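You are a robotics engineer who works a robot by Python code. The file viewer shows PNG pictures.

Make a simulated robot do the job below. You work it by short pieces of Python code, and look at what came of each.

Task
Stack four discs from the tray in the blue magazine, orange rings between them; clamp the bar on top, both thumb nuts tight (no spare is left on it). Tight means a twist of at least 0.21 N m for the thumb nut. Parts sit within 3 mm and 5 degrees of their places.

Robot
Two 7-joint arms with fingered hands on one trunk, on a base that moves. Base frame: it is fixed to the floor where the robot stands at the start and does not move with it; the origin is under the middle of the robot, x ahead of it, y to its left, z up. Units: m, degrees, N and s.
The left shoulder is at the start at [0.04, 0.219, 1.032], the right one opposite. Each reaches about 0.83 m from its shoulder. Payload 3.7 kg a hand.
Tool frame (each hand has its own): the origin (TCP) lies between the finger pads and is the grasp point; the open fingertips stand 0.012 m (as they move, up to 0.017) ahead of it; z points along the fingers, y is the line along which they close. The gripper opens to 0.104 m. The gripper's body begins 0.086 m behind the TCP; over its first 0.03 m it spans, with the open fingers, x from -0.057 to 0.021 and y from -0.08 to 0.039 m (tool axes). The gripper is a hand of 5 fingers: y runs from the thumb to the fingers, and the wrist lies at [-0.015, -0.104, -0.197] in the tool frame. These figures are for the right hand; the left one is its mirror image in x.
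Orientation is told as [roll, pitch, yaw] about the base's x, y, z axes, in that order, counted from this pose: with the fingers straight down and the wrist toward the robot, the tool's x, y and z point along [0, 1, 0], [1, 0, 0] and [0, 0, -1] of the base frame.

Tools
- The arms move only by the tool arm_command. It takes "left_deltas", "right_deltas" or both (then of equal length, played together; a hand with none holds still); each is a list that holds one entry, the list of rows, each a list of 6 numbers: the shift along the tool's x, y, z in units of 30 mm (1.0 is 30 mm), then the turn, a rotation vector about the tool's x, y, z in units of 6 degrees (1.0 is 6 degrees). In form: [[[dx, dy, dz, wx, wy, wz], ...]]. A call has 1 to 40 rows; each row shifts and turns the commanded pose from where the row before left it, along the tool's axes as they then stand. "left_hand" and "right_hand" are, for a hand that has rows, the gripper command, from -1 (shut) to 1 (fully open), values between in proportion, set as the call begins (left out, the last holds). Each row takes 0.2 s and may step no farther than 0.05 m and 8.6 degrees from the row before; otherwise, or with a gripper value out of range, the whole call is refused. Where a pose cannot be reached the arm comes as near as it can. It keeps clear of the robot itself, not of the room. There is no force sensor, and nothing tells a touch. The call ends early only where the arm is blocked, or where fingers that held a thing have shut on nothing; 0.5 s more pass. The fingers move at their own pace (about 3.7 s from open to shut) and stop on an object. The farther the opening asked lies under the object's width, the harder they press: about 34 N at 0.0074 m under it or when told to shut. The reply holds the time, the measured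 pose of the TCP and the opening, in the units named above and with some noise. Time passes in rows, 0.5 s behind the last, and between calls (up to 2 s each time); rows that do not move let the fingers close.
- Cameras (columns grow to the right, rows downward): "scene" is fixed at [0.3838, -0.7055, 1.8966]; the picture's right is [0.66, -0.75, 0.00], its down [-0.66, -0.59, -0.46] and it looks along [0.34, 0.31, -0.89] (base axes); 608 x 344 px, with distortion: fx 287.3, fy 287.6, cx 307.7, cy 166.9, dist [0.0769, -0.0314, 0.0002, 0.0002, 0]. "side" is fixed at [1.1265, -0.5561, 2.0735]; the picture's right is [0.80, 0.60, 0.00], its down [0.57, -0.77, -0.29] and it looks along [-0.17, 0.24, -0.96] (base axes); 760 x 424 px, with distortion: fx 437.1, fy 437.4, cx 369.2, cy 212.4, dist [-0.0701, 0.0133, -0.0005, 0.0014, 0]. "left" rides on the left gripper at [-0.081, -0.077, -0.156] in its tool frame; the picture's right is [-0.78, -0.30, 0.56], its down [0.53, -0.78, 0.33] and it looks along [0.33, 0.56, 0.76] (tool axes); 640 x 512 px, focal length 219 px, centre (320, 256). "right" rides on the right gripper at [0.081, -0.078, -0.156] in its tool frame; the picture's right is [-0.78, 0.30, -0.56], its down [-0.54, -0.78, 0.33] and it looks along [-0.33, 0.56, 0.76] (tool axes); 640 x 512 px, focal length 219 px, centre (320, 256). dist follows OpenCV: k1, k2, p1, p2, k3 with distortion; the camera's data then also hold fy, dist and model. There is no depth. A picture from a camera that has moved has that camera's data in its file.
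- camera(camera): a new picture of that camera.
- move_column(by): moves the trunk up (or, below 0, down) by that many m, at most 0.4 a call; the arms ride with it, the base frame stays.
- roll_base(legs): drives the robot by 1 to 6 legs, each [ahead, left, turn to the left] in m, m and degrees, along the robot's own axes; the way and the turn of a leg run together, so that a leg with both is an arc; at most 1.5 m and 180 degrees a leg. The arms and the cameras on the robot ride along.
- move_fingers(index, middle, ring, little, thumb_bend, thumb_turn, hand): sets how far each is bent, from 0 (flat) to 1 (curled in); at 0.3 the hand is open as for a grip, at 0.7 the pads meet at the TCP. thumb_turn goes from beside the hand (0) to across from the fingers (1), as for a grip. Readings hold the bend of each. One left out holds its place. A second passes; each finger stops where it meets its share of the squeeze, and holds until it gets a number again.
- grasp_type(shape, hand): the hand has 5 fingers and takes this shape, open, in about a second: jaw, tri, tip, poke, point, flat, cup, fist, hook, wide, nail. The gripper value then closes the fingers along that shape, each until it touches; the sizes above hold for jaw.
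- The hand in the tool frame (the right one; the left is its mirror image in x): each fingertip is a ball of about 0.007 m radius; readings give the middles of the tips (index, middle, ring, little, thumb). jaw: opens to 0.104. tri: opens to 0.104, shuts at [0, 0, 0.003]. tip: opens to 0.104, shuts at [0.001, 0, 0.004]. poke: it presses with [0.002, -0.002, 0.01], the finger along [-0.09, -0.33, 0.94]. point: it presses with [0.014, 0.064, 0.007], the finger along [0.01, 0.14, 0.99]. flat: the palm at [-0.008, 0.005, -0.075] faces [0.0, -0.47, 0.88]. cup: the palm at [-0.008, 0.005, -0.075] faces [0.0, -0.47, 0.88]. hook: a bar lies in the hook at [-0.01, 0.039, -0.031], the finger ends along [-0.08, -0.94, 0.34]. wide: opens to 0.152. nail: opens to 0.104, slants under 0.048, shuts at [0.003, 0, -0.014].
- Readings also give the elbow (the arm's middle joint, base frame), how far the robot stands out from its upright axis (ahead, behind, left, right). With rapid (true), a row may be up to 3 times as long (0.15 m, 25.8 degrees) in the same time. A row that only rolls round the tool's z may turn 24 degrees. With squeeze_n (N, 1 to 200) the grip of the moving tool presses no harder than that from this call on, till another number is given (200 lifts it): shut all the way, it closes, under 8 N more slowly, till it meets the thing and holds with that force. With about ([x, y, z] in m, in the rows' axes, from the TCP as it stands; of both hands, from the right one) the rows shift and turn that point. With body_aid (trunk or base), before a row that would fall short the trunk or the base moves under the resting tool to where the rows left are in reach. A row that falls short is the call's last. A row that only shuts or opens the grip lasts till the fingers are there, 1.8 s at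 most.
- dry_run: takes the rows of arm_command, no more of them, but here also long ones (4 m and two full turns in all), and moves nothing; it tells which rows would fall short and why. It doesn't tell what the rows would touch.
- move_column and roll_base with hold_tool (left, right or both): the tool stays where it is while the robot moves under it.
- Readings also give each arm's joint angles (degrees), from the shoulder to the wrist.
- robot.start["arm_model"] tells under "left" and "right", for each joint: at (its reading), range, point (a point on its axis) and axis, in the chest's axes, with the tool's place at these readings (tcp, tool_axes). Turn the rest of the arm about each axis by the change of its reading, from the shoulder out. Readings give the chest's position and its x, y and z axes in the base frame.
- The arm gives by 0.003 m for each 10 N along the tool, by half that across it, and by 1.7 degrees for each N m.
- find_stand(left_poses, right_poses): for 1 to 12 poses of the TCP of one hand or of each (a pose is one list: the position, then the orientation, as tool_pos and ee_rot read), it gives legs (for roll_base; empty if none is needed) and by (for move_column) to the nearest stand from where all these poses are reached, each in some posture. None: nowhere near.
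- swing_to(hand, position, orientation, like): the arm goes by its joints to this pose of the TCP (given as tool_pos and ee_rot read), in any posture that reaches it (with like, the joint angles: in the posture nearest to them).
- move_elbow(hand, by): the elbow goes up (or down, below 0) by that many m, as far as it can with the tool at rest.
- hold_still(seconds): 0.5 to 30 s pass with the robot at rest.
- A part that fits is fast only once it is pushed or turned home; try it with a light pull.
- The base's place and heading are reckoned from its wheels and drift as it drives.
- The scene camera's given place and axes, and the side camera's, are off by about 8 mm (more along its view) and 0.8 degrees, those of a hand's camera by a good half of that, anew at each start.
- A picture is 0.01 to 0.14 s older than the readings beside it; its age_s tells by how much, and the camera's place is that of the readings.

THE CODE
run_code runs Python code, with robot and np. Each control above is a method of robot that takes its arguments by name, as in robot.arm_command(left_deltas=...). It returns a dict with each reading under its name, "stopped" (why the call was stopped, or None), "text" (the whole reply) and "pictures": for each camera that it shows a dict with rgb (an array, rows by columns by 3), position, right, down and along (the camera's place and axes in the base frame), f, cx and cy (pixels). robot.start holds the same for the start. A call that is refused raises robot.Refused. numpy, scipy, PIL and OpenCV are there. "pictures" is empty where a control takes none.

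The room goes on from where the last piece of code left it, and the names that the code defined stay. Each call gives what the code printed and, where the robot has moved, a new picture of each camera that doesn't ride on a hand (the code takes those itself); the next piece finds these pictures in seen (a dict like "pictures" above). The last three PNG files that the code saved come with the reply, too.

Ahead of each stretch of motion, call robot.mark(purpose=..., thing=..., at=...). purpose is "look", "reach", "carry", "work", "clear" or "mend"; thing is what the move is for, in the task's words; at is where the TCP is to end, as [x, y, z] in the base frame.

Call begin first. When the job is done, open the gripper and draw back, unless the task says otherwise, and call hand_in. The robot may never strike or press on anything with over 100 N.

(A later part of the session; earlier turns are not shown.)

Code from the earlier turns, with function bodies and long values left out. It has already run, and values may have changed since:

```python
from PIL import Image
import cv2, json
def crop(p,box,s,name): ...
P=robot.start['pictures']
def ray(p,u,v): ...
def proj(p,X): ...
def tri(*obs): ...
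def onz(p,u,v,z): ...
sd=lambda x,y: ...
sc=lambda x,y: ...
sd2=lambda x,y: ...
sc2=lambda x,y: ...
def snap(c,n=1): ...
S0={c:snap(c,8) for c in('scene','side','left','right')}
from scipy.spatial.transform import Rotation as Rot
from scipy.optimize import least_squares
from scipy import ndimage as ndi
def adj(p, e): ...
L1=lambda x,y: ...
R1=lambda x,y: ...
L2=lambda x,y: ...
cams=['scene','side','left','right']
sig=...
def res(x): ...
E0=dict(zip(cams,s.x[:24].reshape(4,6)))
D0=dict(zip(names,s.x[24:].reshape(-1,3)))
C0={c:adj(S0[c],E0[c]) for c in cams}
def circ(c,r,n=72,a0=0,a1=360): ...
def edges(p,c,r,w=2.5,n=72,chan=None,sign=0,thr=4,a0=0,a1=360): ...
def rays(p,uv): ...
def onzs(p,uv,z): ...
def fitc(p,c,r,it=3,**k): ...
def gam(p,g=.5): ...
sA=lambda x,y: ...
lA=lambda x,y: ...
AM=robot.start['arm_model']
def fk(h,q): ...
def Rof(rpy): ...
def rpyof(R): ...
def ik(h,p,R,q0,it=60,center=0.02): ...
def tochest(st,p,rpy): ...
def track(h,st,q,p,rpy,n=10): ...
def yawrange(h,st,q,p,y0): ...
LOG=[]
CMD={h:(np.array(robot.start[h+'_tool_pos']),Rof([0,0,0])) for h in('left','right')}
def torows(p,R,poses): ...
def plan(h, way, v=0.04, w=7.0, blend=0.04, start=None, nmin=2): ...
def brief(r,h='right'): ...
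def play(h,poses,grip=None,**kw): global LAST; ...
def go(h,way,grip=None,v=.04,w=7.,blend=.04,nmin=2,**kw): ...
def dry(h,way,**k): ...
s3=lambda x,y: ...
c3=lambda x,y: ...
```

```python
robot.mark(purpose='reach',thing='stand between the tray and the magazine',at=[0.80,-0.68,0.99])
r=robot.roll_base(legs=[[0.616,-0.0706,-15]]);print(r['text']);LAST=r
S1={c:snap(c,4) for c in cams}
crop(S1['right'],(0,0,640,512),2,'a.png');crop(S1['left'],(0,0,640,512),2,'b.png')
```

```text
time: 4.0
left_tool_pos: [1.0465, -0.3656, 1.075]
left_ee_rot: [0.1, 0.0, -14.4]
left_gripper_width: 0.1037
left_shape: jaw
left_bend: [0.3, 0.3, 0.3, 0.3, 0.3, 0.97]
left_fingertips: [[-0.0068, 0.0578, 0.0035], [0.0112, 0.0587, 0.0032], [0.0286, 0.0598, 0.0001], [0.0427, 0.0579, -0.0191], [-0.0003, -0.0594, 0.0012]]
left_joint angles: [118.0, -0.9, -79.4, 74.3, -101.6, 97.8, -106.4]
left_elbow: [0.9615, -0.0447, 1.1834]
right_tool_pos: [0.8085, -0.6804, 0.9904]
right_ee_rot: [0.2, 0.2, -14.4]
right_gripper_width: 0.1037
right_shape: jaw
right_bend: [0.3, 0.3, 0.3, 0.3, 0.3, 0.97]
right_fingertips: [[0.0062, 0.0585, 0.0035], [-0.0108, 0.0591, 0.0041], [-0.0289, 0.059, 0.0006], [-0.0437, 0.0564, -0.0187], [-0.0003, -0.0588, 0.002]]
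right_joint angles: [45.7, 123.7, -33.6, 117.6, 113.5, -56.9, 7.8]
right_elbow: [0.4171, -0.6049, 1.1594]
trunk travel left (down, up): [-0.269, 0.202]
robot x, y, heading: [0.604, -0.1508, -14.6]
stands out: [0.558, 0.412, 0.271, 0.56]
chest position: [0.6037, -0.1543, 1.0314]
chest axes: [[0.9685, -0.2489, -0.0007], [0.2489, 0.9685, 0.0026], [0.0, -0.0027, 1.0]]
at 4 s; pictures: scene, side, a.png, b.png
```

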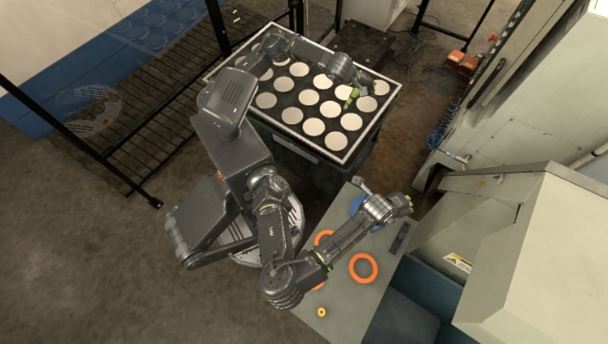

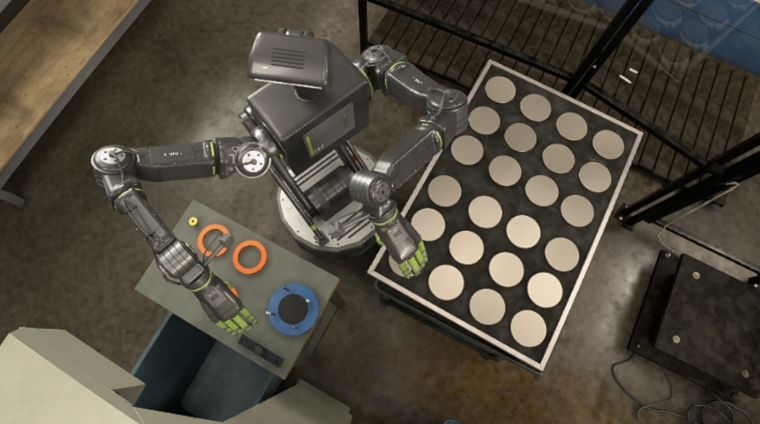

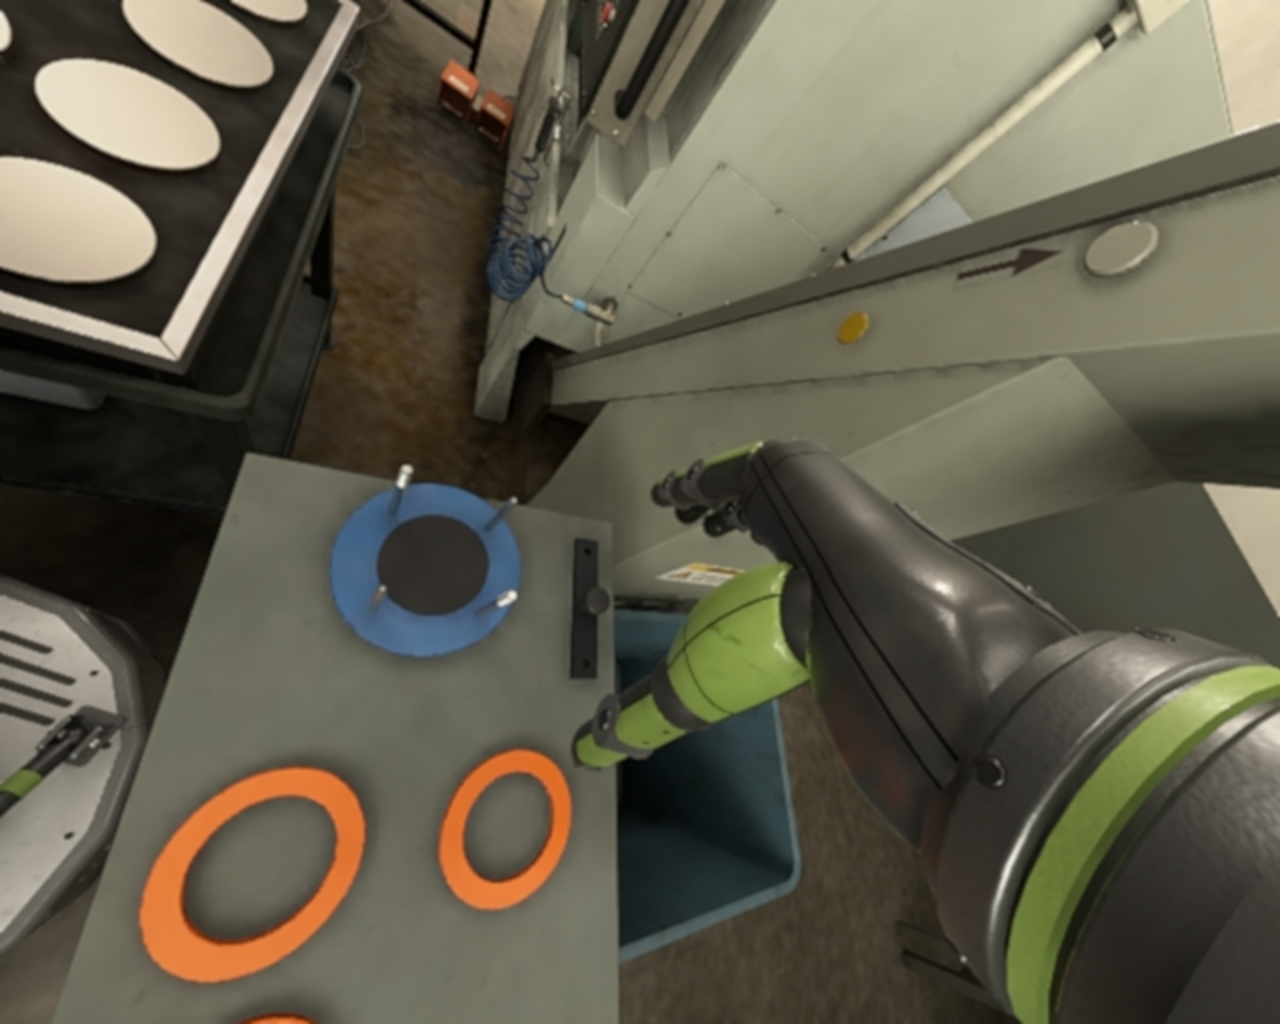

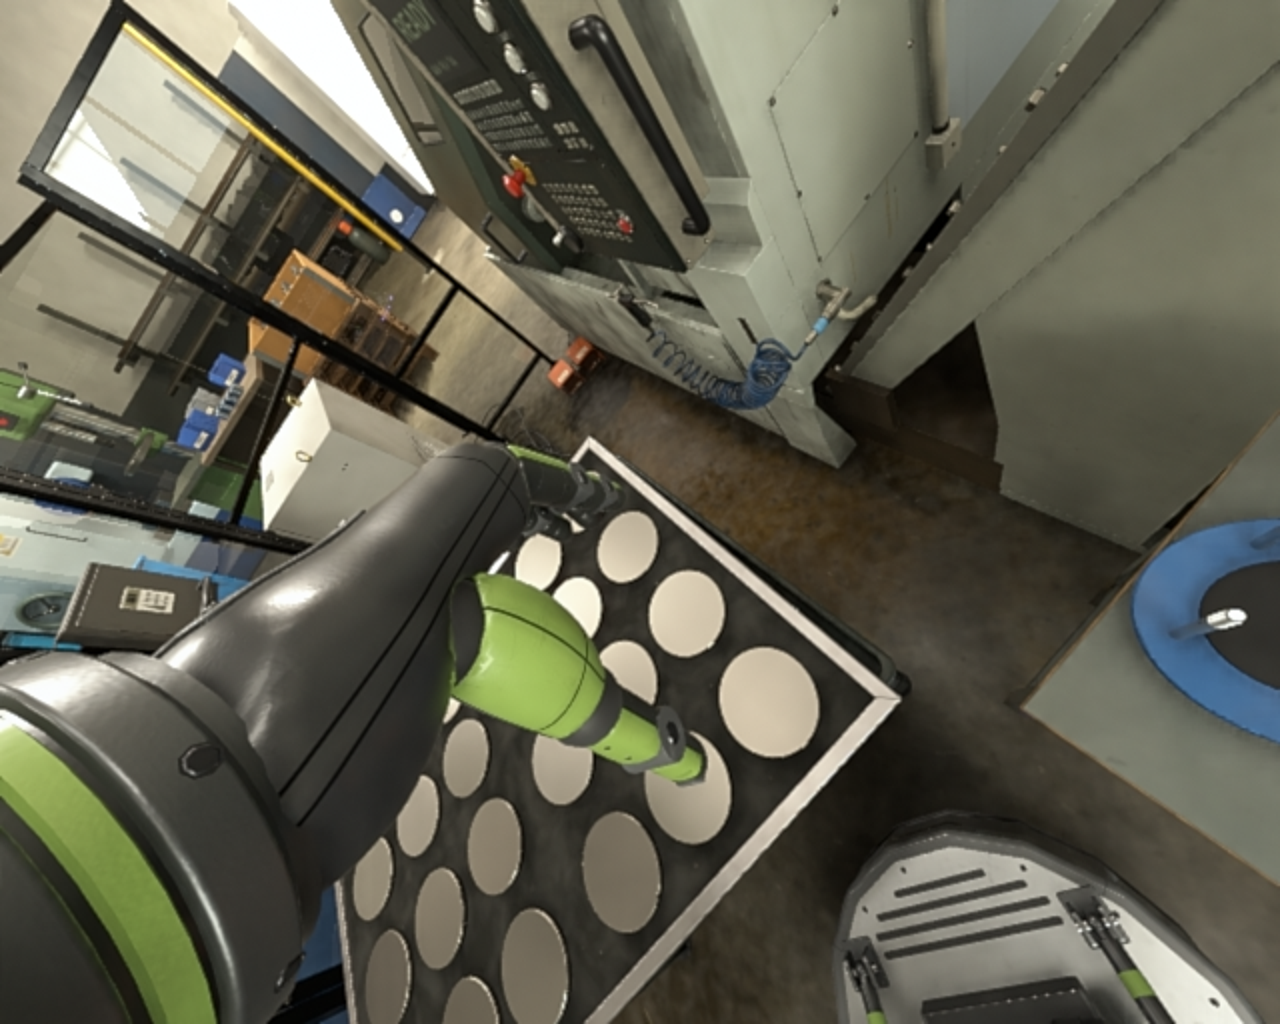

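```python
crop(gam(S1['right']),(0,20,180,200),6,'a.png');crop(gam(S1['right'],.7),(160,220,320,350),8,'b.png');crop(gam(S1['left']),(230,270,460,512),5,'c.png')
```

```text
at 4 s; pictures: a.png, b.png, c.png
```

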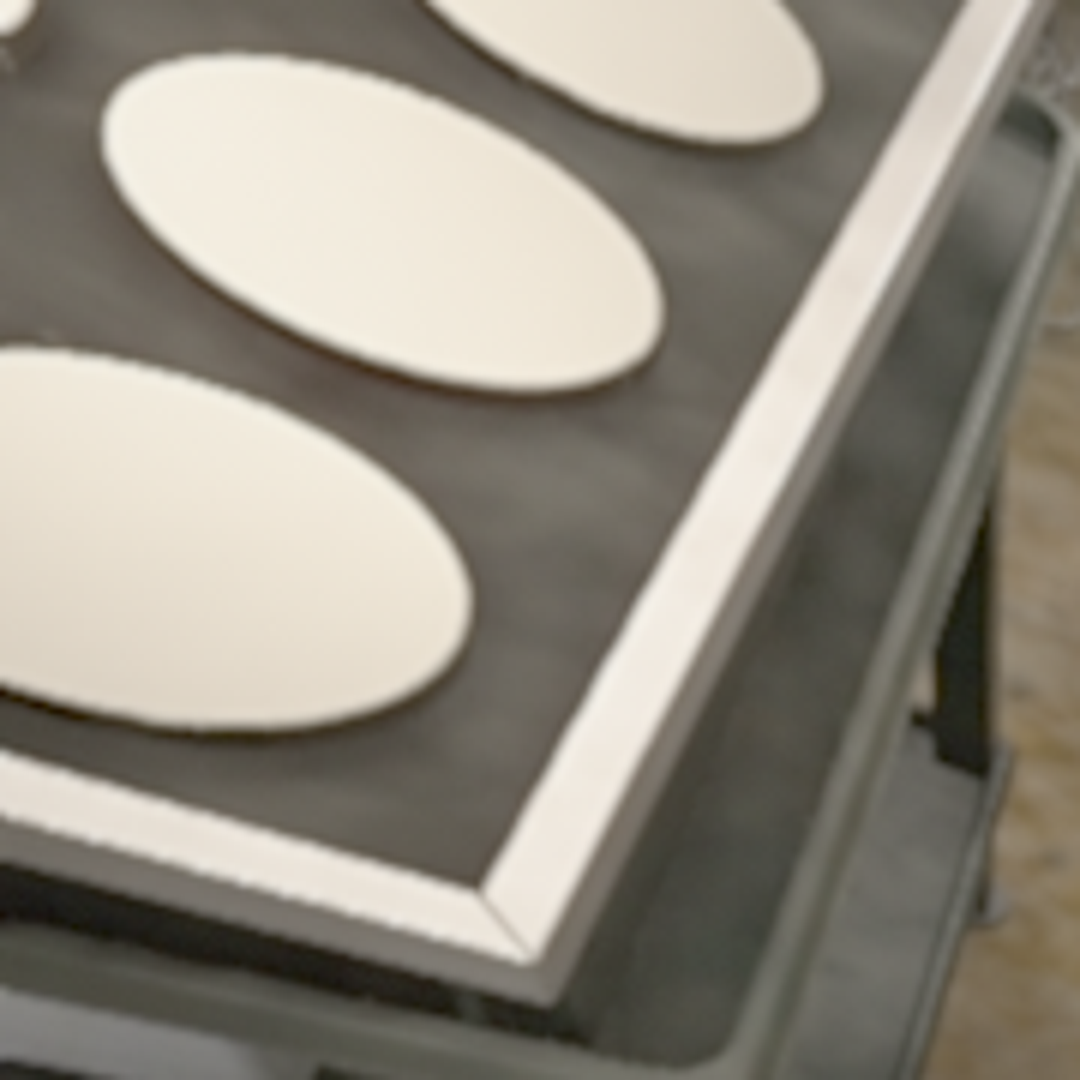

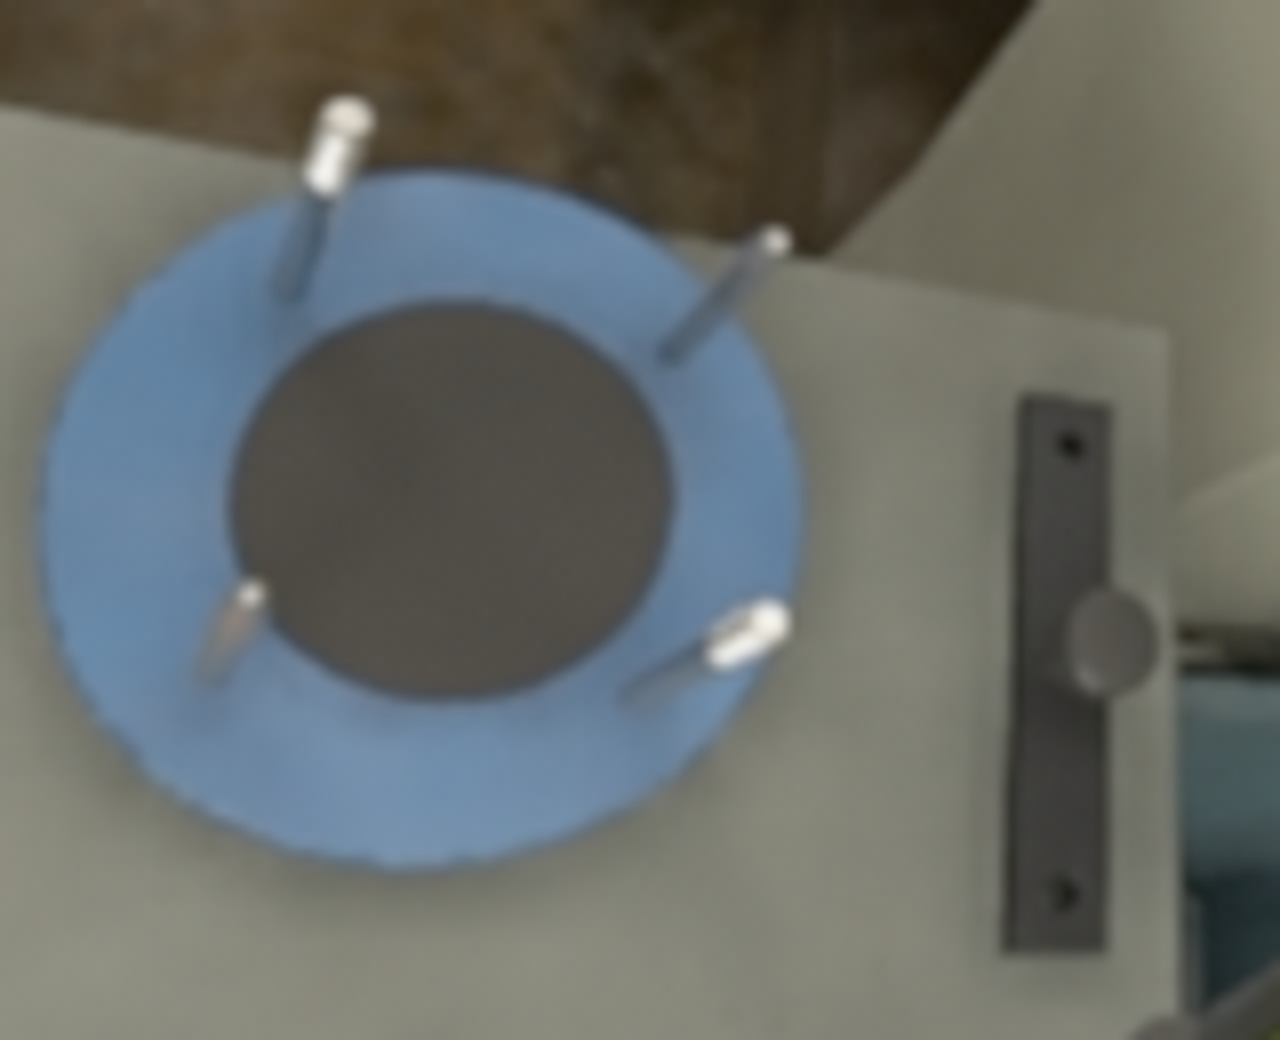

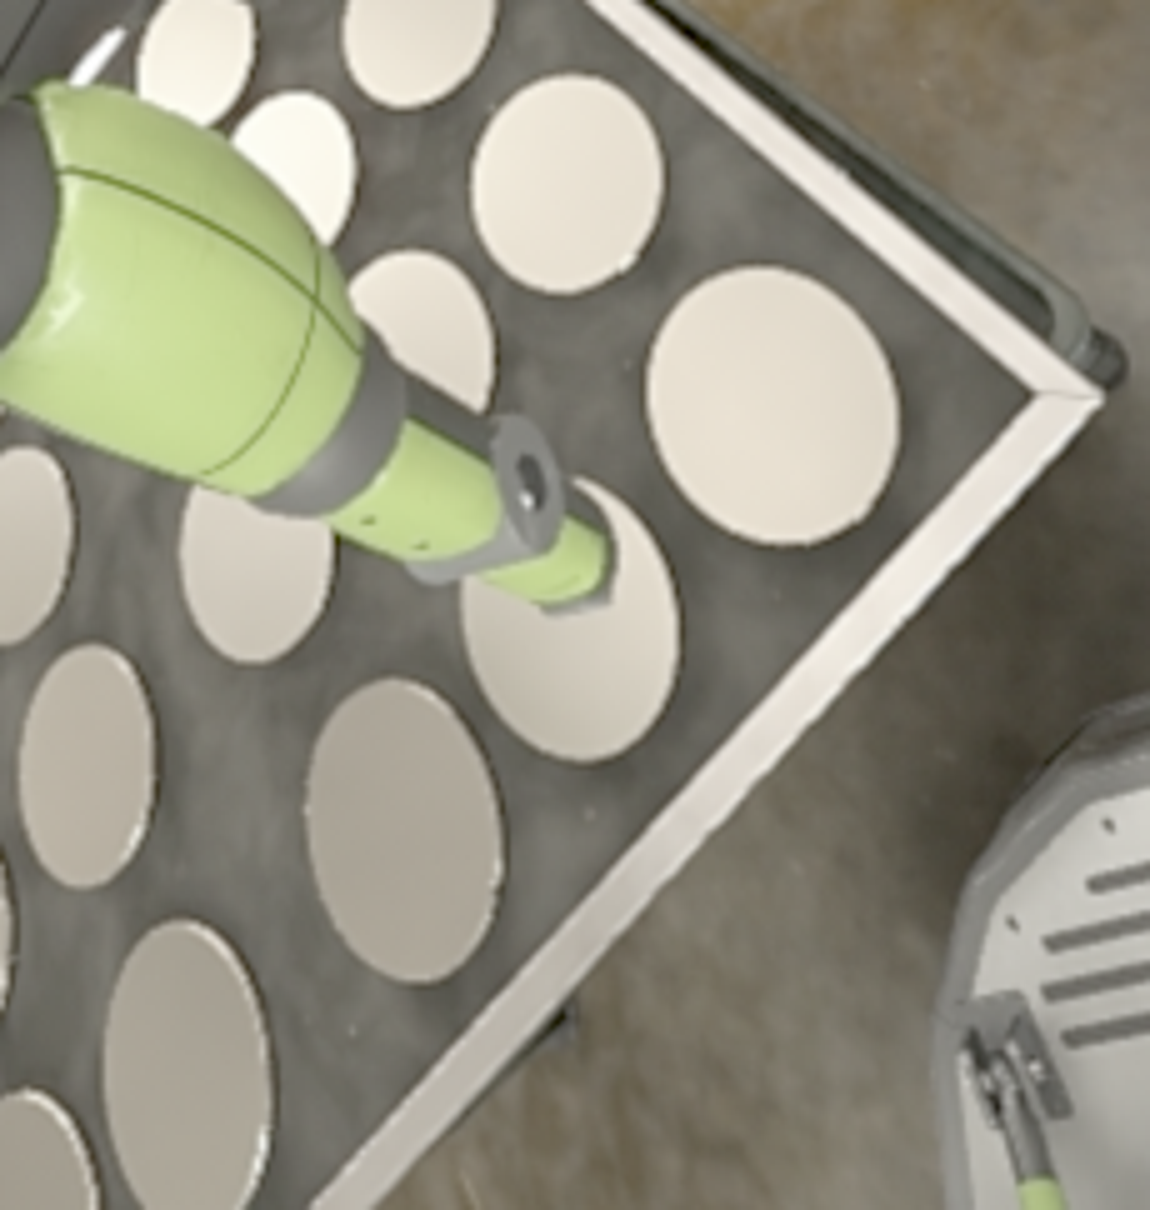

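```python
robot.mark(purpose='reach',thing='first disc (trunk to working height)',at=[0.8085,-0.6804,1.10])
r=robot.move_column(by=0.11);LAST=r;print(r['text'])
def sync(r):
    for h in('left','right'):CMD[h]=(np.array(r[h+'_tool_pos']),Rof(r[h+'_ee_rot']))
sync(r)
S2={c:snap(c,4) for c in('left','right')}
dry('left',[[1.078,.16,1.14,0,0,-15]])
dry('right',[[1.056,-.289,.85,0,0,-35],[1.056,-.289,.725,0,0,-35]])
dry('right',[[.868,-.621,.87,0,0,-92],[.868,-.621,.74,0,0,-92]])
```

```text
time: 6.0
left_tool_pos: [1.0472, -0.3673, 1.1848]
left_ee_rot: [0.1, 0.0, -14.4]
left_gripper_width: 0.1037
left_shape: jaw
left_bend: [0.3, 0.3, 0.3, 0.3, 0.3, 0.97]
left_fingertips: [[-0.0068, 0.0578, 0.0035], [0.0112, 0.0587, 0.0032], [0.0286, 0.0598, 0.0001], [0.0427, 0.0579, -0.0191], [-0.0003, -0.0594, 0.0012]]
left_joint angles: [117.9, -0.9, -79.3, 74.3, -101.7, 97.8, -106.5]
left_elbow: [0.959, -0.0445, 1.2956]
right_tool_pos: [0.8087, -0.6813, 1.0981]
right_ee_rot: [0.2, 0.2, -14.4]
right_gripper_width: 0.1037
right_shape: jaw
right_bend: [0.3, 0.3, 0.3, 0.3, 0.3, 0.97]
right_fingertips: [[0.0062, 0.0585, 0.0035], [-0.0108, 0.0591, 0.0041], [-0.0289, 0.059, 0.0006], [-0.0437, 0.0564, -0.0187], [-0.0003, -0.0588, 0.002]]
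right_joint angles: [45.7, 123.6, -33.6, 117.7, 113.3, -56.9, 7.9]
right_elbow: [0.4167, -0.611, 1.2683]
trunk travel left (down, up): [-0.379, 0.092]
robot x, y, heading: [0.6041, -0.1509, -14.6]
stands out: [0.559, 0.358, 0.271, 0.561]
chest position: [0.6041, -0.1558, 1.1406]
chest axes: [[0.9685, -0.2489, -0.001], [0.2489, 0.9685, 0.0025], [0.0003, -0.0027, 1.0]]
16 every row is in reach
left fingertips at the last pose, as now bent (base frame): [[1.131, 0.142, 1.138], [1.137, 0.158, 1.137], [1.142, 0.175, 1.14], [1.143, 0.19, 1.159], [1.02, 0.178, 1.139]]
19 every row is in reach
right fingertips at the last pose, as now bent (base frame): [[1.107, -0.316, 0.725], [1.098, -0.331, 0.724], [1.088, -0.345, 0.728], [1.078, -0.356, 0.747], [1.007, -0.254, 0.725]]
17 every row is in reach
right fingertips at the last pose, as now bent (base frame): [[0.871, -0.678, 0.74], [0.854, -0.679, 0.739], [0.837, -0.678, 0.743], [0.822, -0.675, 0.762], [0.869, -0.561, 0.74]]
at 6 s; pictures: scene, side
```

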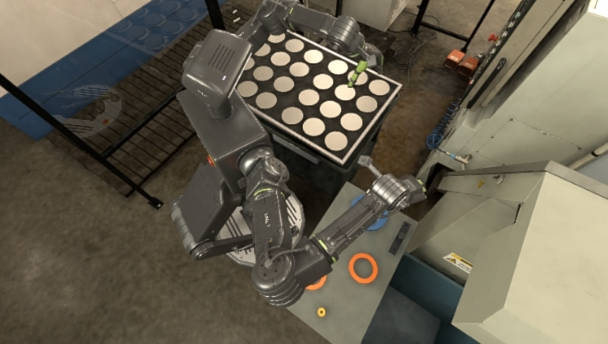

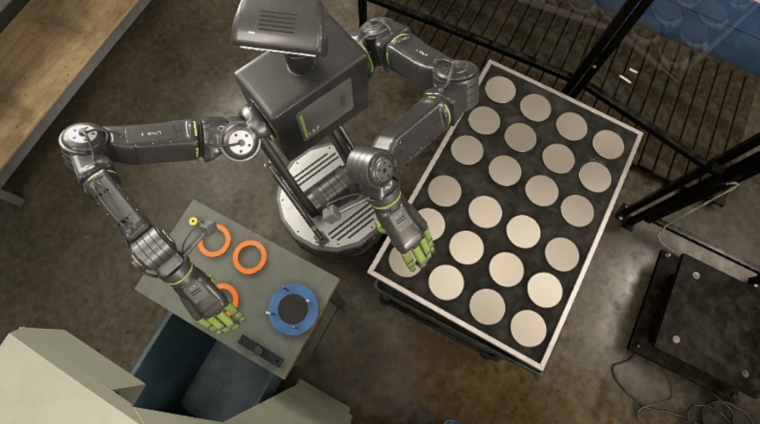

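```python
pl=plan('left',[[1.078,.16,1.14,0,0,-15]]);pr=plan('right',[[1.02,-.345,.90,0,0,-30],[1.056,-.289,.79,0,0,-35]],blend=.1)
n=max(len(pl),len(pr));print(len(pl),len(pr))
pl+= [pl[-1]]*(n-len(pl));pr=[CMD['right']]*(n-len(pr))+pr
robot.mark(purpose='reach',thing='first disc in the tray',at=[1.056,-.289,.79])
r=robot.arm_command(left_deltas=[torows(*CMD['left'],pl)],right_deltas=[torows(*CMD['right'],pr)]);LAST=r
CMD['left']=pl[-1];CMD['right']=pr[-1];brief(r,'left');brief(r);print(r['text'],r['pictures'].keys())
S3={c:snap(c,4) for c in cams}
crop(gam(S3['right'],.6),(0,0,640,512),2,'a.png');crop(S3['left'],(0,0,640,512),2,'b.png')
```

```text
16 17
t 12.1 stop None pos [1.0771, 0.1629, 1.1397] rot [0.0, -0.1, -14.8] err mm [-0.9  2.9 -0.3] w 0.1037 q [113.2, 88.2, -72.7, 111.8, -88.9, 93.1, -156.8] chest z 1.1427
t 12.1 stop None pos [1.0553, -0.2874, 0.7919] rot [-0.1, -0.1, -35.1] err mm [-0.7  1.6  1.9] w 0.1037 q [72.5, 15.3, -98.5, 100.0, 35.8, -93.1, 110.4] chest z 1.1427
time: 12.1
left_tool_pos: [1.0771, 0.1629, 1.1397]
left_ee_rot: [0.0, -0.1, -14.8]
left_gripper_width: 0.1037
left_shape: jaw
left_bend: [0.3, 0.3, 0.3, 0.3, 0.3, 0.97]
left_fingertips: [[-0.0068, 0.0578, 0.0035], [0.0112, 0.0587, 0.0032], [0.0286, 0.0598, 0.0001], [0.0427, 0.0579, -0.0191], [-0.0003, -0.0594, 0.0012]]
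left_joint angles: [113.2, 88.2, -72.7, 111.8, -88.9, 93.1, -156.8]
left_elbow: [0.8, 0.3511, 1.158]
right_tool_pos: [1.0553, -0.2874, 0.7919]
right_ee_rot: [-0.1, -0.1, -35.1]
right_gripper_width: 0.1037
right_shape: jaw
right_bend: [0.3, 0.3, 0.3, 0.3, 0.3, 0.97]
right_fingertips: [[0.0062, 0.0585, 0.0035], [-0.0108, 0.0591, 0.0041], [-0.0289, 0.059, 0.0006], [-0.0437, 0.0564, -0.0187], [-0.0003, -0.0588, 0.002]]
right_joint angles: [72.5, 15.3, -98.5, 100.0, 35.8, -93.1, 110.4]
right_elbow: [0.8569, -0.5119, 1.0484]
left joints allow a turn about the tool's z of: [10.0, -50.0]
right joints allow a turn about the tool's z of: [90.0, -80.0]
trunk travel left (down, up): [-0.379, 0.092]
robot x, y, heading: [0.604, -0.1509, -14.6]
stands out: [0.541, 0.357, 0.6, 0.339]
chest position: [0.6059, -0.1504, 1.1427]
chest axes: [[0.9685, -0.2489, -0.0014], [0.2489, 0.9685, -0.0019], [0.0018, 0.0015, 1.0]] dict_keys([])
at 12 s; pictures: scene, side, a.png, b.png
```

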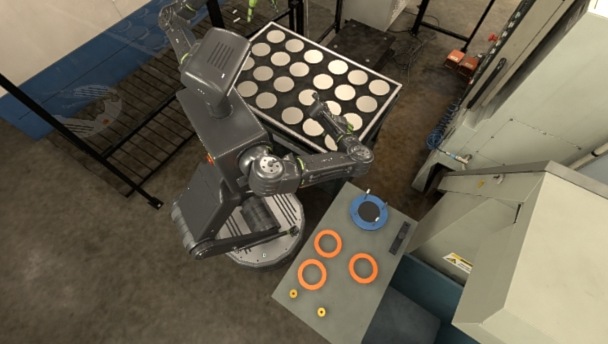

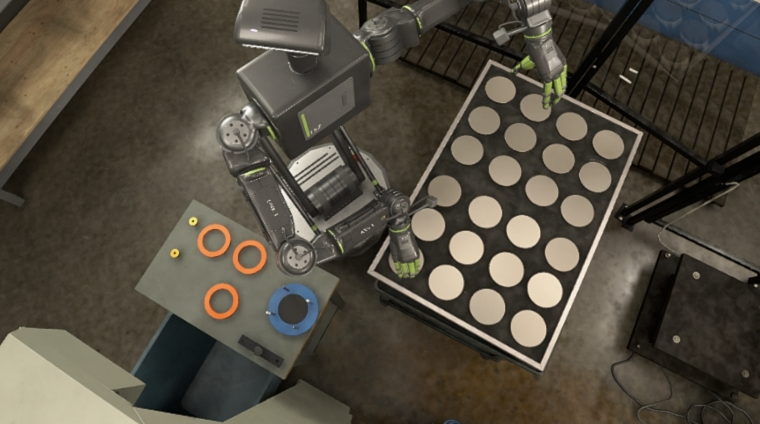

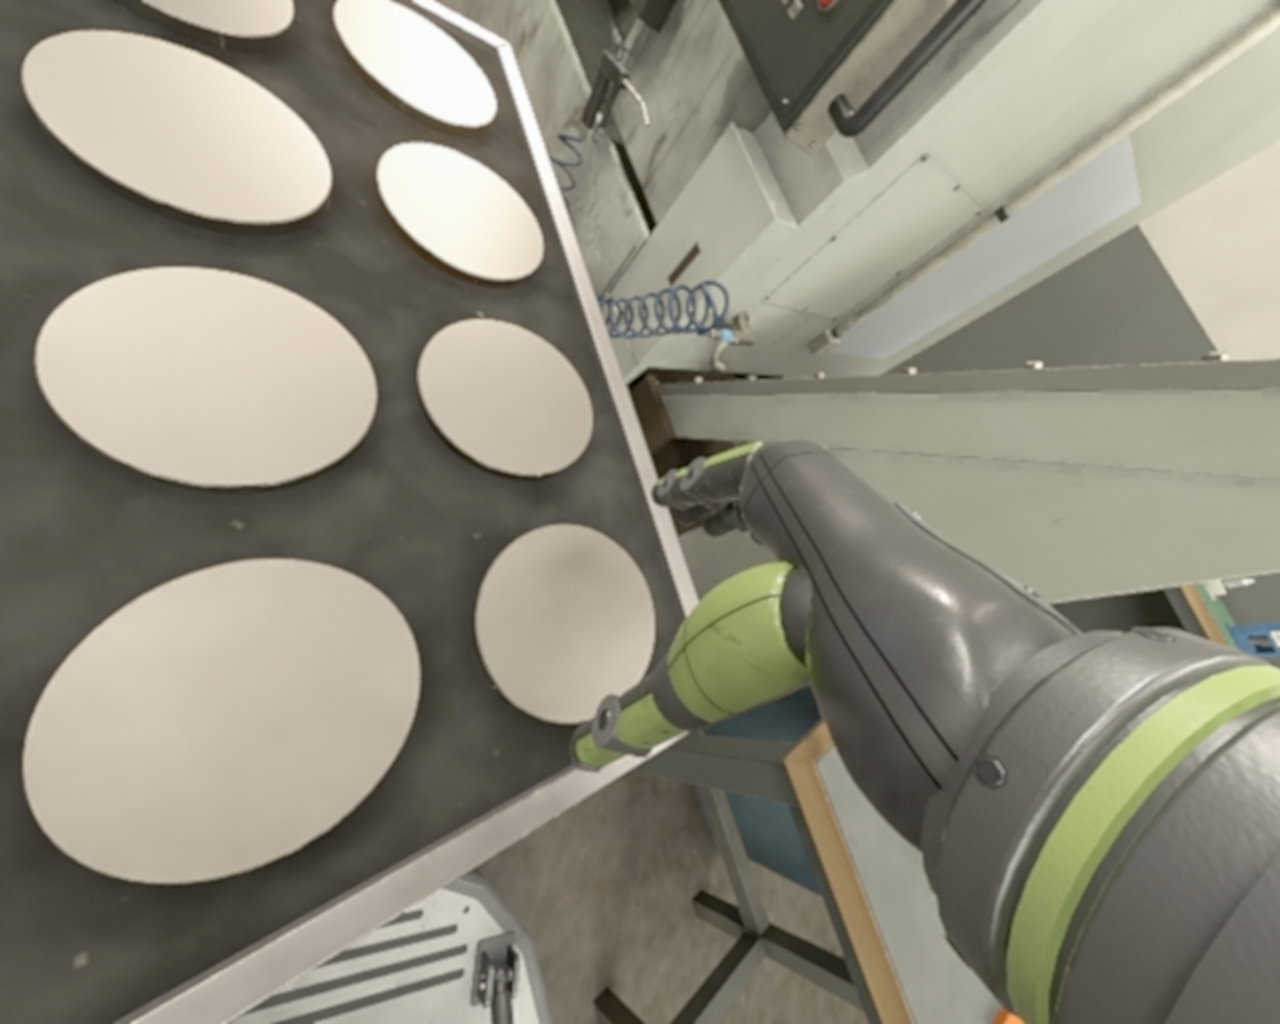

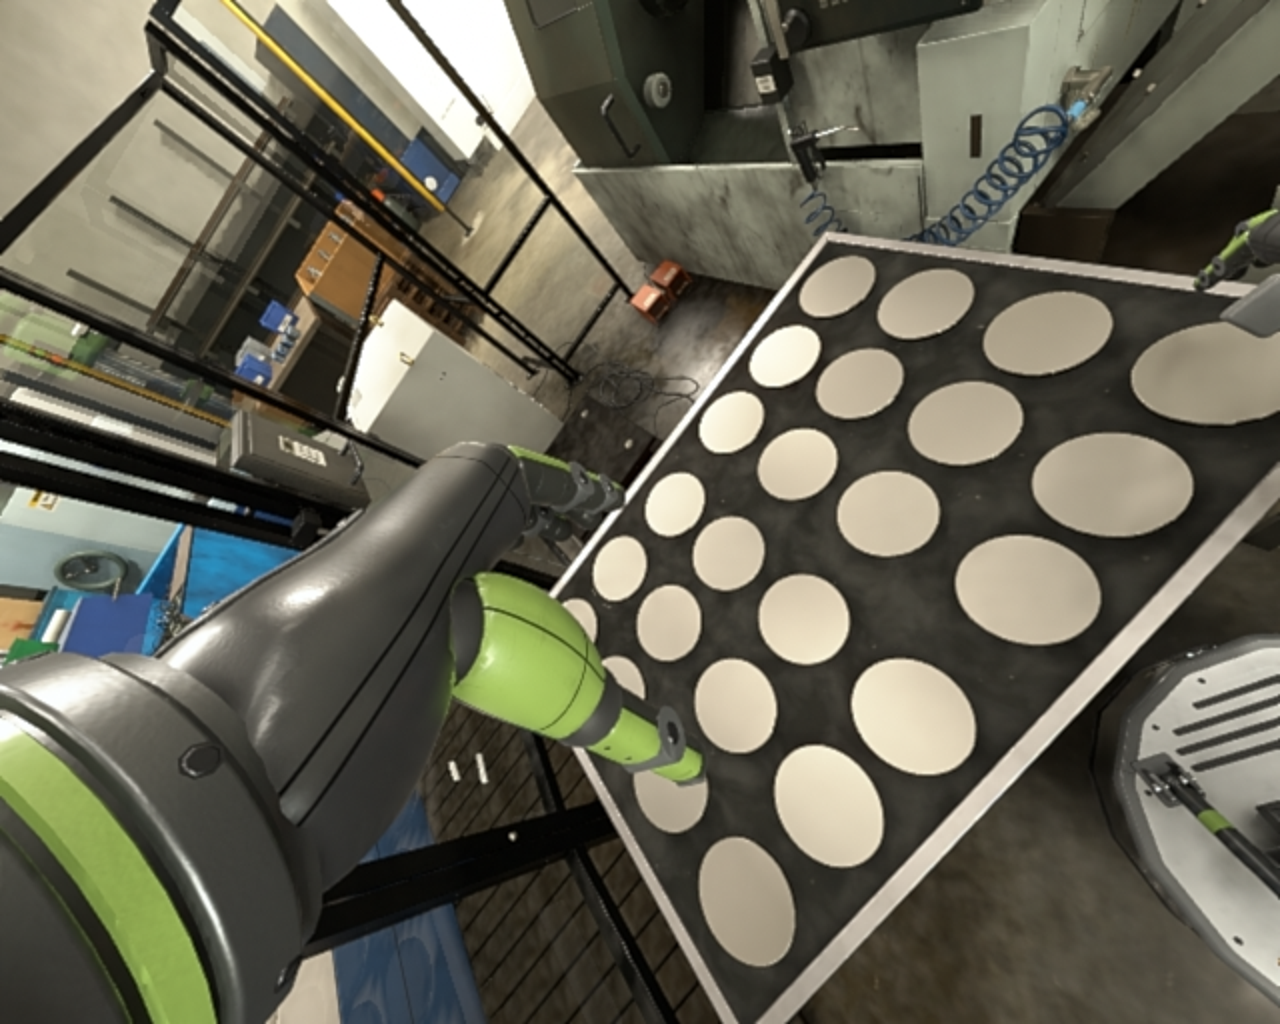

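```python
alld=[(185,839),(344,929),(272,698),(338,563),(429,400),(674,1114),(426,790),(509,1026),(585,877),(740,959),(501,647),(653,726),(808,817),(580,482),(727,562),(869,642),(497,281),(642,349),(794,433),(940,508),(562,158),(702,230),(847,305),(993,378)]
CIR={}
for i,a in enumerate(alld):CIR['d%d'%(i+1)]=['d%d'%(i+1),'zd','rd',dict(sign=-1)];D0['d%d'%(i+1)]=fitc(C0['side'],onz(C0['side'],*sd2(*a)[1:],.7255),.055,sign=-1)[0]
for n in('r1','r2','r3'):CIR[n+'o']=[n,'zr','ro',dict(sign=-1,chan=[1,0,0])];CIR[n+'i']=[n,'zr','ri',dict(sign=1,chan=[1,0,0])]
for n in('nut1','nut2'):CIR[n]=[n,'zn','rn',dict(sign=-1,chan=[1,0,0])]
CIR['pad']=['mag','zpad','rpad',dict(sign=1,chan=[0,0,1])];CIR['plate']=['mag','zpl','rpl',dict(sign=-1,chan=[-1,0,1])]
PAR={'zd':[.7255],'rd':[.055],'zr':[.7257],'ro':[.054],'ri':[.038],'zn':[.7365],'rn':[.0137],'zpad':[.738],'rpad':[.046],'zpl':[.731],'rpl':[.079],'drift':[0,0,0]}
for k,v in CIR.items():PAR[v[0]]=D0[v[0]][:2]
for c in cams:PAR['m_'+c]=E0[c];PAR['b_'+c]=[0.]
PAR={k:np.array(v,float) for k,v in PAR.items()}
VIEW={'sc0':S0['scene'],'sd0':S0['side'],'L0':S0['left'],'R0':S0['right'],'L1':S1['left'],'R1':S1['right'],'L2':S2['left'],'R2':S2['right'],'L3':S3['left'],'R3':S3['right']}
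for k in('L0','R0'):VIEW[k]['old']=True
def cal(p,par=None,key=None):
    par=par or PAR;e=par['m_'+p['name']]
    if key and 'v_'+key in par:e=e+par['v_'+key]
    q=adj(p,e)
    if p.get('old') or p['name'] in('scene','side'):
        d=par['drift'];Rz=Rot.from_rotvec([0,0,d[2]]).as_matrix();o=np.array([.604,-.151,0])
        q['position']=Rz@(q['position']-o)+o+[d[0],d[1],0]
        for k in('right','down','along'):q[k]=Rz@q[k]
    return q
HM={}
m=np.zeros((512,640),np.uint8);cv2.fillPoly(m,[np.array([(645,495),(690,455),(770,432),(825,440),(910,500),(1080,622),(1180,625),(1280,655),(1280,1024),(995,1024),(930,920),(915,845),(850,790),(805,695),(690,735),(640,765),(580,778),(562,745),(600,692),(660,655),(690,590),(765,558),(740,538),(700,540),(665,520)])//2],1)
HM['right']=cv2.dilate(m,np.ones((9,9),np.uint8));HM['left']=cv2.dilate(m[:,::-1].copy(),np.ones((25,25),np.uint8))
def getedges(key,w=2.5,only=None):
    p=cal(VIEW[key],key=key);out={}
    for n,(cn,zn,rn,kw) in CIR.items():
        if only is not None and n not in only:continue
        c=np.r_[PAR[cn],PAR[zn]];r=PAR[rn][0]
        if (c-p['position'])@p['along']<.1:continue
        a=np.degrees(np.arctan2(*(c-p['position'])[1::-1]));k=dict(kw)
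        if n[0]!='d':
            if n[-1]=='i':a+=180
            k.update(a0=a-100,a1=a+100)
        e=edges(p,c,r,w=w,n=32,**k)
        if len(e) and p['name'] in HM:e=e[HM[p['name']][e[:,1].round().astype(int),e[:,0].round().astype(int)]==0]
        if len(e)<8:continue
        f=lambda uv:np.linalg.norm(onzs(p,uv,c[2])[:,:2]-c[:2],axis=1)
        g=np.hypot(f(e+[.1,0])-f(e),f(e+[0,.1])-f(e))*10
        out[n]=(e,1/g)
    return out
PTS={}  # name -> {view:(u,v)}
def bundle():
    for k,p in VIEW.items():
        if p['name'] in HM and 'v_'+k not in PAR:PAR['v_'+k]=np.zeros(6)
    for n,o in PTS.items():
        if 'p_'+n not in PAR:PAR['p_'+n]=tri(*[(cal(VIEW[k],key=k),*uv) for k,uv in o.items()])[0]
    keys=list(PAR);ix=np.cumsum([0]+[len(PAR[k]) for k in keys]);I={k:ix[i] for i,k in enumerate(keys)}
    un=lambda x:{k:x[ix[i]:ix[i+1]] for i,k in enumerate(keys)}
    pre={}
    for k,ed in EDG.items():
        if not ed:continue
        p=dict(VIEW[k]);p['right'],p['down'],p['along']=np.eye(3)
        pre[k]=(rays(p,np.vstack([e for e,w in ed.values()])),np.concatenate([w for e,w in ed.values()]),np.vstack([[[I[CIR[n][0]],I[CIR[n][1]],I[CIR[n][2]],n[0]=='d']]*len(e) for n,(e,w) in ed.items()]).astype(int))
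    def f(x):
        par=un(x);r=[par['drift']/[.006,.006,.01]]
        for c in cams:r+=[par['m_'+c]/sig[c],par['b_'+c]/.4]
        for k,p in VIEW.items():
            q=cal(p,par,k)
            if 'v_'+k in par:r.append(par['v_'+k]/([.0003]*3+[.001]*3))
            if k in pre:
                d,w,ii=pre[k];d=d@np.stack([q['right'],q['down'],q['along']])
                X=q['position']+d*((x[ii[:,1]]-q['position'][2])/d[:,2])[:,None]
                r.append(((np.hypot(X[:,0]-x[ii[:,0]],X[:,1]-x[ii[:,0]+1])-x[ii[:,2]])*w-ii[:,3]*par['b_'+p['name']])/.3)
            for n,o in PTS.items():
                if k in o:r.append((proj(q,par['p_'+n])-o[k])/.35)
        return np.concatenate(r)
    s=least_squares(f,np.concatenate([PAR[k] for k in keys]),loss='soft_l1',x_scale='jac',max_nfev=30)
    PAR.update(un(s.x));sdv=un(np.sqrt(np.diag(np.linalg.pinv(s.jac.T@s.jac))))
    print('cost',round(s.cost,1),len(s.fun));return sdv
for w in(5,2.5,2):
    EDG={k:getedges(k,w) for k in VIEW};SD=bundle()
def show(skip='d'):
    for k in PAR:
        if not(k[0]=='d' and k[1:].isdigit() and int(k[1:])>4):print(k,PAR[k],SD[k])
show()
```

```text
cost 1088.9 5490
cost 588.6 5552
cost 613.9 5567
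zd [0.7241] [0.0033]
rd [0.054] [0.0001]
zr [0.7289] [0.0033]
ro [0.054] [0.0001]
ri [0.0378] [0.0001]
zn [0.7362] [0.0033]
rn [0.0138] [0.0001]
zpad [0.7368] [0.0033]
rpad [0.0456] [0.0001]
zpl [0.7329] [0.0033]
rpl [0.0781] [0.0001]
drift [ 0.0017 -0.0015  0.0053] [0.0007 0.0011 0.0011]
d1 [ 1.0566 -0.2877] [0.0021 0.0016]
d2 [ 1.1971 -0.2712] [0.0021 0.0016]
d3 [ 1.0457 -0.1528] [0.0021 0.0017]
d4 [ 1.0239 -0.0261] [0.0022 0.0017]
r1 [ 0.5277 -0.6093] [0.0023 0.0018]
r2 [ 0.6562 -0.5792] [0.0022 0.0017]
r3 [ 0.6771 -0.7374] [0.0022 0.0017]
nut1 [ 0.4318 -0.6041] [0.0023 0.0019]
nut2 [ 0.4566 -0.7174] [0.0023 0.0018]
mag [ 0.8715 -0.6199] [0.0021 0.0016]
m_scene [-0.003   0.0028  0.0105  0.0165  0.0023 -0.0125] [0.0019 0.0023 0.0034 0.0007 0.0009 0.0013]
b_scene [0.1742] [0.0132]
m_side [ 0.0044 -0.0032 -0.0054 -0.0038 -0.0127  0.0024] [0.0023 0.0022 0.0033 0.0008 0.0008 0.0014]
b_side [0.1984] [0.0164]
m_left [ 0.0021 -0.002   0.001   0.0011  0.0028  0.0028] [0.0024 0.0018 0.0031 0.0008 0.0008 0.001 ]
b_left [0.3727] [0.0141]
m_right [-0.0016 -0.0026 -0.0068 -0.002  -0.002   0.0009] [0.0022 0.0021 0.003  0.0009 0.0008 0.001 ]
b_right [0.503] [0.0198]
v_L0 [ 0.001  -0.0001  0.0001 -0.0001 -0.0001 -0.0007] [0.0007 0.0003 0.0003 0.0008 0.0007 0.0009]
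v_R0 [-0.0005 -0.0001  0.      0.001   0.      0.0012] [0.0005 0.0003 0.0003 0.0009 0.0007 0.001 ]
v_L1 [-0.0004 -0.0003 -0.0002  0.0002 -0.0013  0.0009] [0.0005 0.0004 0.0003 0.0007 0.0009 0.0007]
v_R1 [ 0.0004  0.0003  0.      0.0004  0.0004 -0.0002] [0.0004 0.0003 0.0002 0.0007 0.0008 0.0006]
v_L2 [-0.0001  0.0001 -0.     -0.0007  0.001   0.0002] [0.0003 0.0003 0.0003 0.0007 0.0008 0.0007]
v_R2 [-0.0005 -0.      0.0002 -0.0023 -0.0004 -0.0003] [0.0005 0.0003 0.0003 0.0008 0.0007 0.0006]
v_L3 [ 0.      0.0002  0.0001  0.0005  0.0002 -0.0003] [0.0003 0.0003 0.0003 0.0007 0.0008 0.0007]
v_R3 [ 0.0005 -0.0002 -0.0006 -0.0002 -0.     -0.0002] [0.0007 0.0004 0.0006 0.0007 0.0007 0.0006]
at 12 s; pictures: none, as the robot has not moved
```

```python
def blob(p,u,v,rad=3,sgn=1):
    g=p['fl'].mean(2)*sgn;d=ndi.gaussian_filter(g,.8)-ndi.gaussian_filter(g,2.5)
    u,v=int(round(u)),int(round(v));w=d[v-rad:v+rad+1,u-rad:u+rad+1]
    j,i=np.unravel_index(np.argmax(w),w.shape);u+=i-rad;v+=j-rad
    pk=lambda a,b,c:.5*(a-c)/(a-2*b+c)
    return u+pk(*d[v,u-1:u+2]),v+pk(*d[v-1:v+2,u]),d[v,u]
V=lambda k:cal(VIEW[k],key=k)
for a in[(237,524),(476,536),(496,752),(81,960),(480,314),(223,42),(317,243),(125,898)]:
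    b=blob(VIEW['R3'],a[0]/2,a[1]/2,2);X=onz(V('R3'),*b[:2],.718);print(a,np.round(b,1),X)
    for k in('L1','L2','L3','R1','R2'):
        uv=proj(V(k),X)
        if 6<uv[0]<634 and 6<uv[1]<506:
            c=blob(VIEW[k],*uv,2);print('    ',k,np.round(c,1),*tri((V('R3'),*b[:2]),(V(k),*c[:2])))
from PIL import ImageDraw
def over(p,box,s,name,pts=(),lines=(),g=.7):
    im=Image.fromarray(gam(p,g)).crop(box);im=im.resize((im.width*s,im.height*s),Image.BICUBIC);d=ImageDraw.Draw(im)
    T=lambda X:(np.atleast_2d(proj(p,X))+.5-box[:2])*s
    for X in pts:
        for u,v in T(X):d.ellipse([u-2,v-2,u+2,v+2],fill='red')
    for X in lines:d.line([tuple(a) for a in T(X)],fill='cyan')
    im.save(name)
def ball(p,c,r):
    n=c-p['position'];n/=np.linalg.norm(n);a=np.cross(n,[0,0,1.]);a/=np.linalg.norm(a);b=np.cross(n,a);t=np.linspace(0,2*np.pi,40)[:,None]
    return c+r*(a*np.cos(t)+b*np.sin(t))
# nominal mount
Rr=Rof(robot.start['right_ee_rot']);pr0=P['right']
MP=Rr.T@(pr0['position']-robot.start['right_tool_pos']);MR=Rr.T@np.stack([pr0['right'],pr0['down'],pr0['along']],1);print(MP,MR)
def toolpose(p):
    C=np.stack([p['right'],p['down'],p['along']],1);R=Rot.from_matrix(C@MR.T).as_matrix();return p['position']-R@MP,R
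tp,tR=toolpose(S3['right']);print(tp,rpyof(tR))
tips=tp+np.array(LAST['right_fingertips'])@tR.T
q=cal(S3['right'])
over(q,(270,210,400,400),6,'a.png',[tips],[ball(q,t,.007) for t in tips])
crop(gam(S3['right'],.5),(0,0,200,260),5,'b.png')
```

```text
(237, 524) [118.9 262.1  17.6] [ 1.117  -0.1443  0.718 ]
     L1 [324.3 362.8  14.4] [ 1.1198 -0.1441  0.7171] [0.0024, 0.0024]
     L2 [346.1 362.8  -0.3] [ 1.118  -0.144   0.7153] [0.0001, 0.0001]
     L3 [510.5 227.    5.5] [ 1.1182 -0.1439  0.7146] [0.0, 0.0]
(476, 536) [237.7 267.4  10.5] [ 1.1081 -0.2399  0.718 ]
     L1 [354.1 342.1  -0.3] [ 1.1095 -0.2403  0.7171] [0.0011, 0.0011]
     L2 [371.  343.8  -0. ] [ 1.1091 -0.2396  0.7192] [0.0014, 0.0014]
     L3 [553.  194.8   8.3] [ 1.109  -0.2406  0.7158] [0.0003, 0.0003]
     R2 [ 48.5 126.   -1.2] [ 1.1179 -0.2454  0.7142] [0.0091, 0.0091]
(496, 752) [247.7 375.9   7.1] [ 1.0005 -0.2379  0.718 ]
     L1 [384.7 388.2   2.6] [ 1.0002 -0.2386  0.7155] [0.0001, 0.0001]
     L2 [399.7 382.6   2. ] [ 1.0002 -0.2389  0.7147] [0.0003, 0.0003]
     L3 [622.  222.4   3. ] [ 1.0002 -0.2384  0.7162] [0.0, 0.0]
(81, 960) [ 40.1 479.7  17.1] [ 0.9826 -0.1131  0.718 ]
     L1 [347.6 432.3   7.2] [ 0.9817 -0.1121  0.7141] [0.0001, 0.0001]
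     L2 [367.8 420.3   6.8] [ 0.9816 -0.112   0.7131] [0.0002, 0.0002]
     L3 [572.7 278.6   8.6] [ 0.9819 -0.1125  0.7156] [0.0001, 0.0001]
(480, 314) [239.5 155.8   2.7] [ 1.2604 -0.2582  0.718 ]
     L1 [329.6 294.8  39.4] [ 1.2509 -0.2573  0.7224] [0.0043, 0.0043]
     L2 [348.3 301.4  40.5] [ 1.251  -0.2582  0.7222] [0.0047, 0.0047]
     L3 [489.3 162.7  10. ] [ 1.2624 -0.2589  0.7159] [0.0, 0.0]
     R1 [78.5 40.9 35.6] [ 1.2589 -0.2578  0.7171] [0.0018, 0.0018]
     R2 [89.5 93.4 34.3] [ 1.2531 -0.2564  0.7206] [0.0036, 0.0036]
(223, 42) [110.8  22.    7.2] [ 1.4052 -0.1304  0.718 ]
     L1 [276.9 284.9  49. ] [ 1.4197 -0.1266  0.7123] [0.0038, 0.0038]
     L2 [297.6 291.2  48.4] [ 1.4256 -0.1258  0.7074] [0.0032, 0.0032]
     L3 [406.8 177.7  49.8] [ 1.4167 -0.1313  0.7135] [0.0032, 0.0032]
     R2 [52.7 13.   5.9] [ 1.4021 -0.1297  0.7261] [0.0054, 0.0054]
(317, 243) [158.3 121.5   4.7] [ 1.2795 -0.1726  0.718 ]
     L1 [306.8 309.1  -0.2] [ 1.2712 -0.1746  0.7209] [0.0043, 0.0043]
     L2 [327.  317.2  -2.4] [ 1.2543 -0.1754  0.7379] [0.0045, 0.0045]
     L3 [457.9 186.3  -0.3] [ 1.2744 -0.1721  0.7221] [0.0008, 0.0008]
     R2 [47.9 61.1  2.2] [ 1.2838 -0.1726  0.7136] [0.0002, 0.0002]
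(125, 898) [ 61.8 448.7   3.6] [ 0.9947 -0.1208  0.718 ]
     L1 [342.6 427.   -2.7] [ 0.9954 -0.1226  0.7355] [0.0032, 0.0032]
     L2 [365.7 406.9   9. ] [ 1.0011 -0.1275  0.7272] [0.0063, 0.0063]
     L3 [569.3 272.7  -2.4] [ 0.9926 -0.1197  0.7118] [0.001, 0.001]
[ 0.0804 -0.079  -0.1559] [[-0.7764 -0.534  -0.3345]
 [ 0.2948 -0.7771  0.556 ]
 [-0.5569  0.3332  0.7608]]
[ 1.0571 -0.2878  0.7909] [ -0.0676   0.0258 -35.1285]
at 12 s; pictures: a.png, b.png
```

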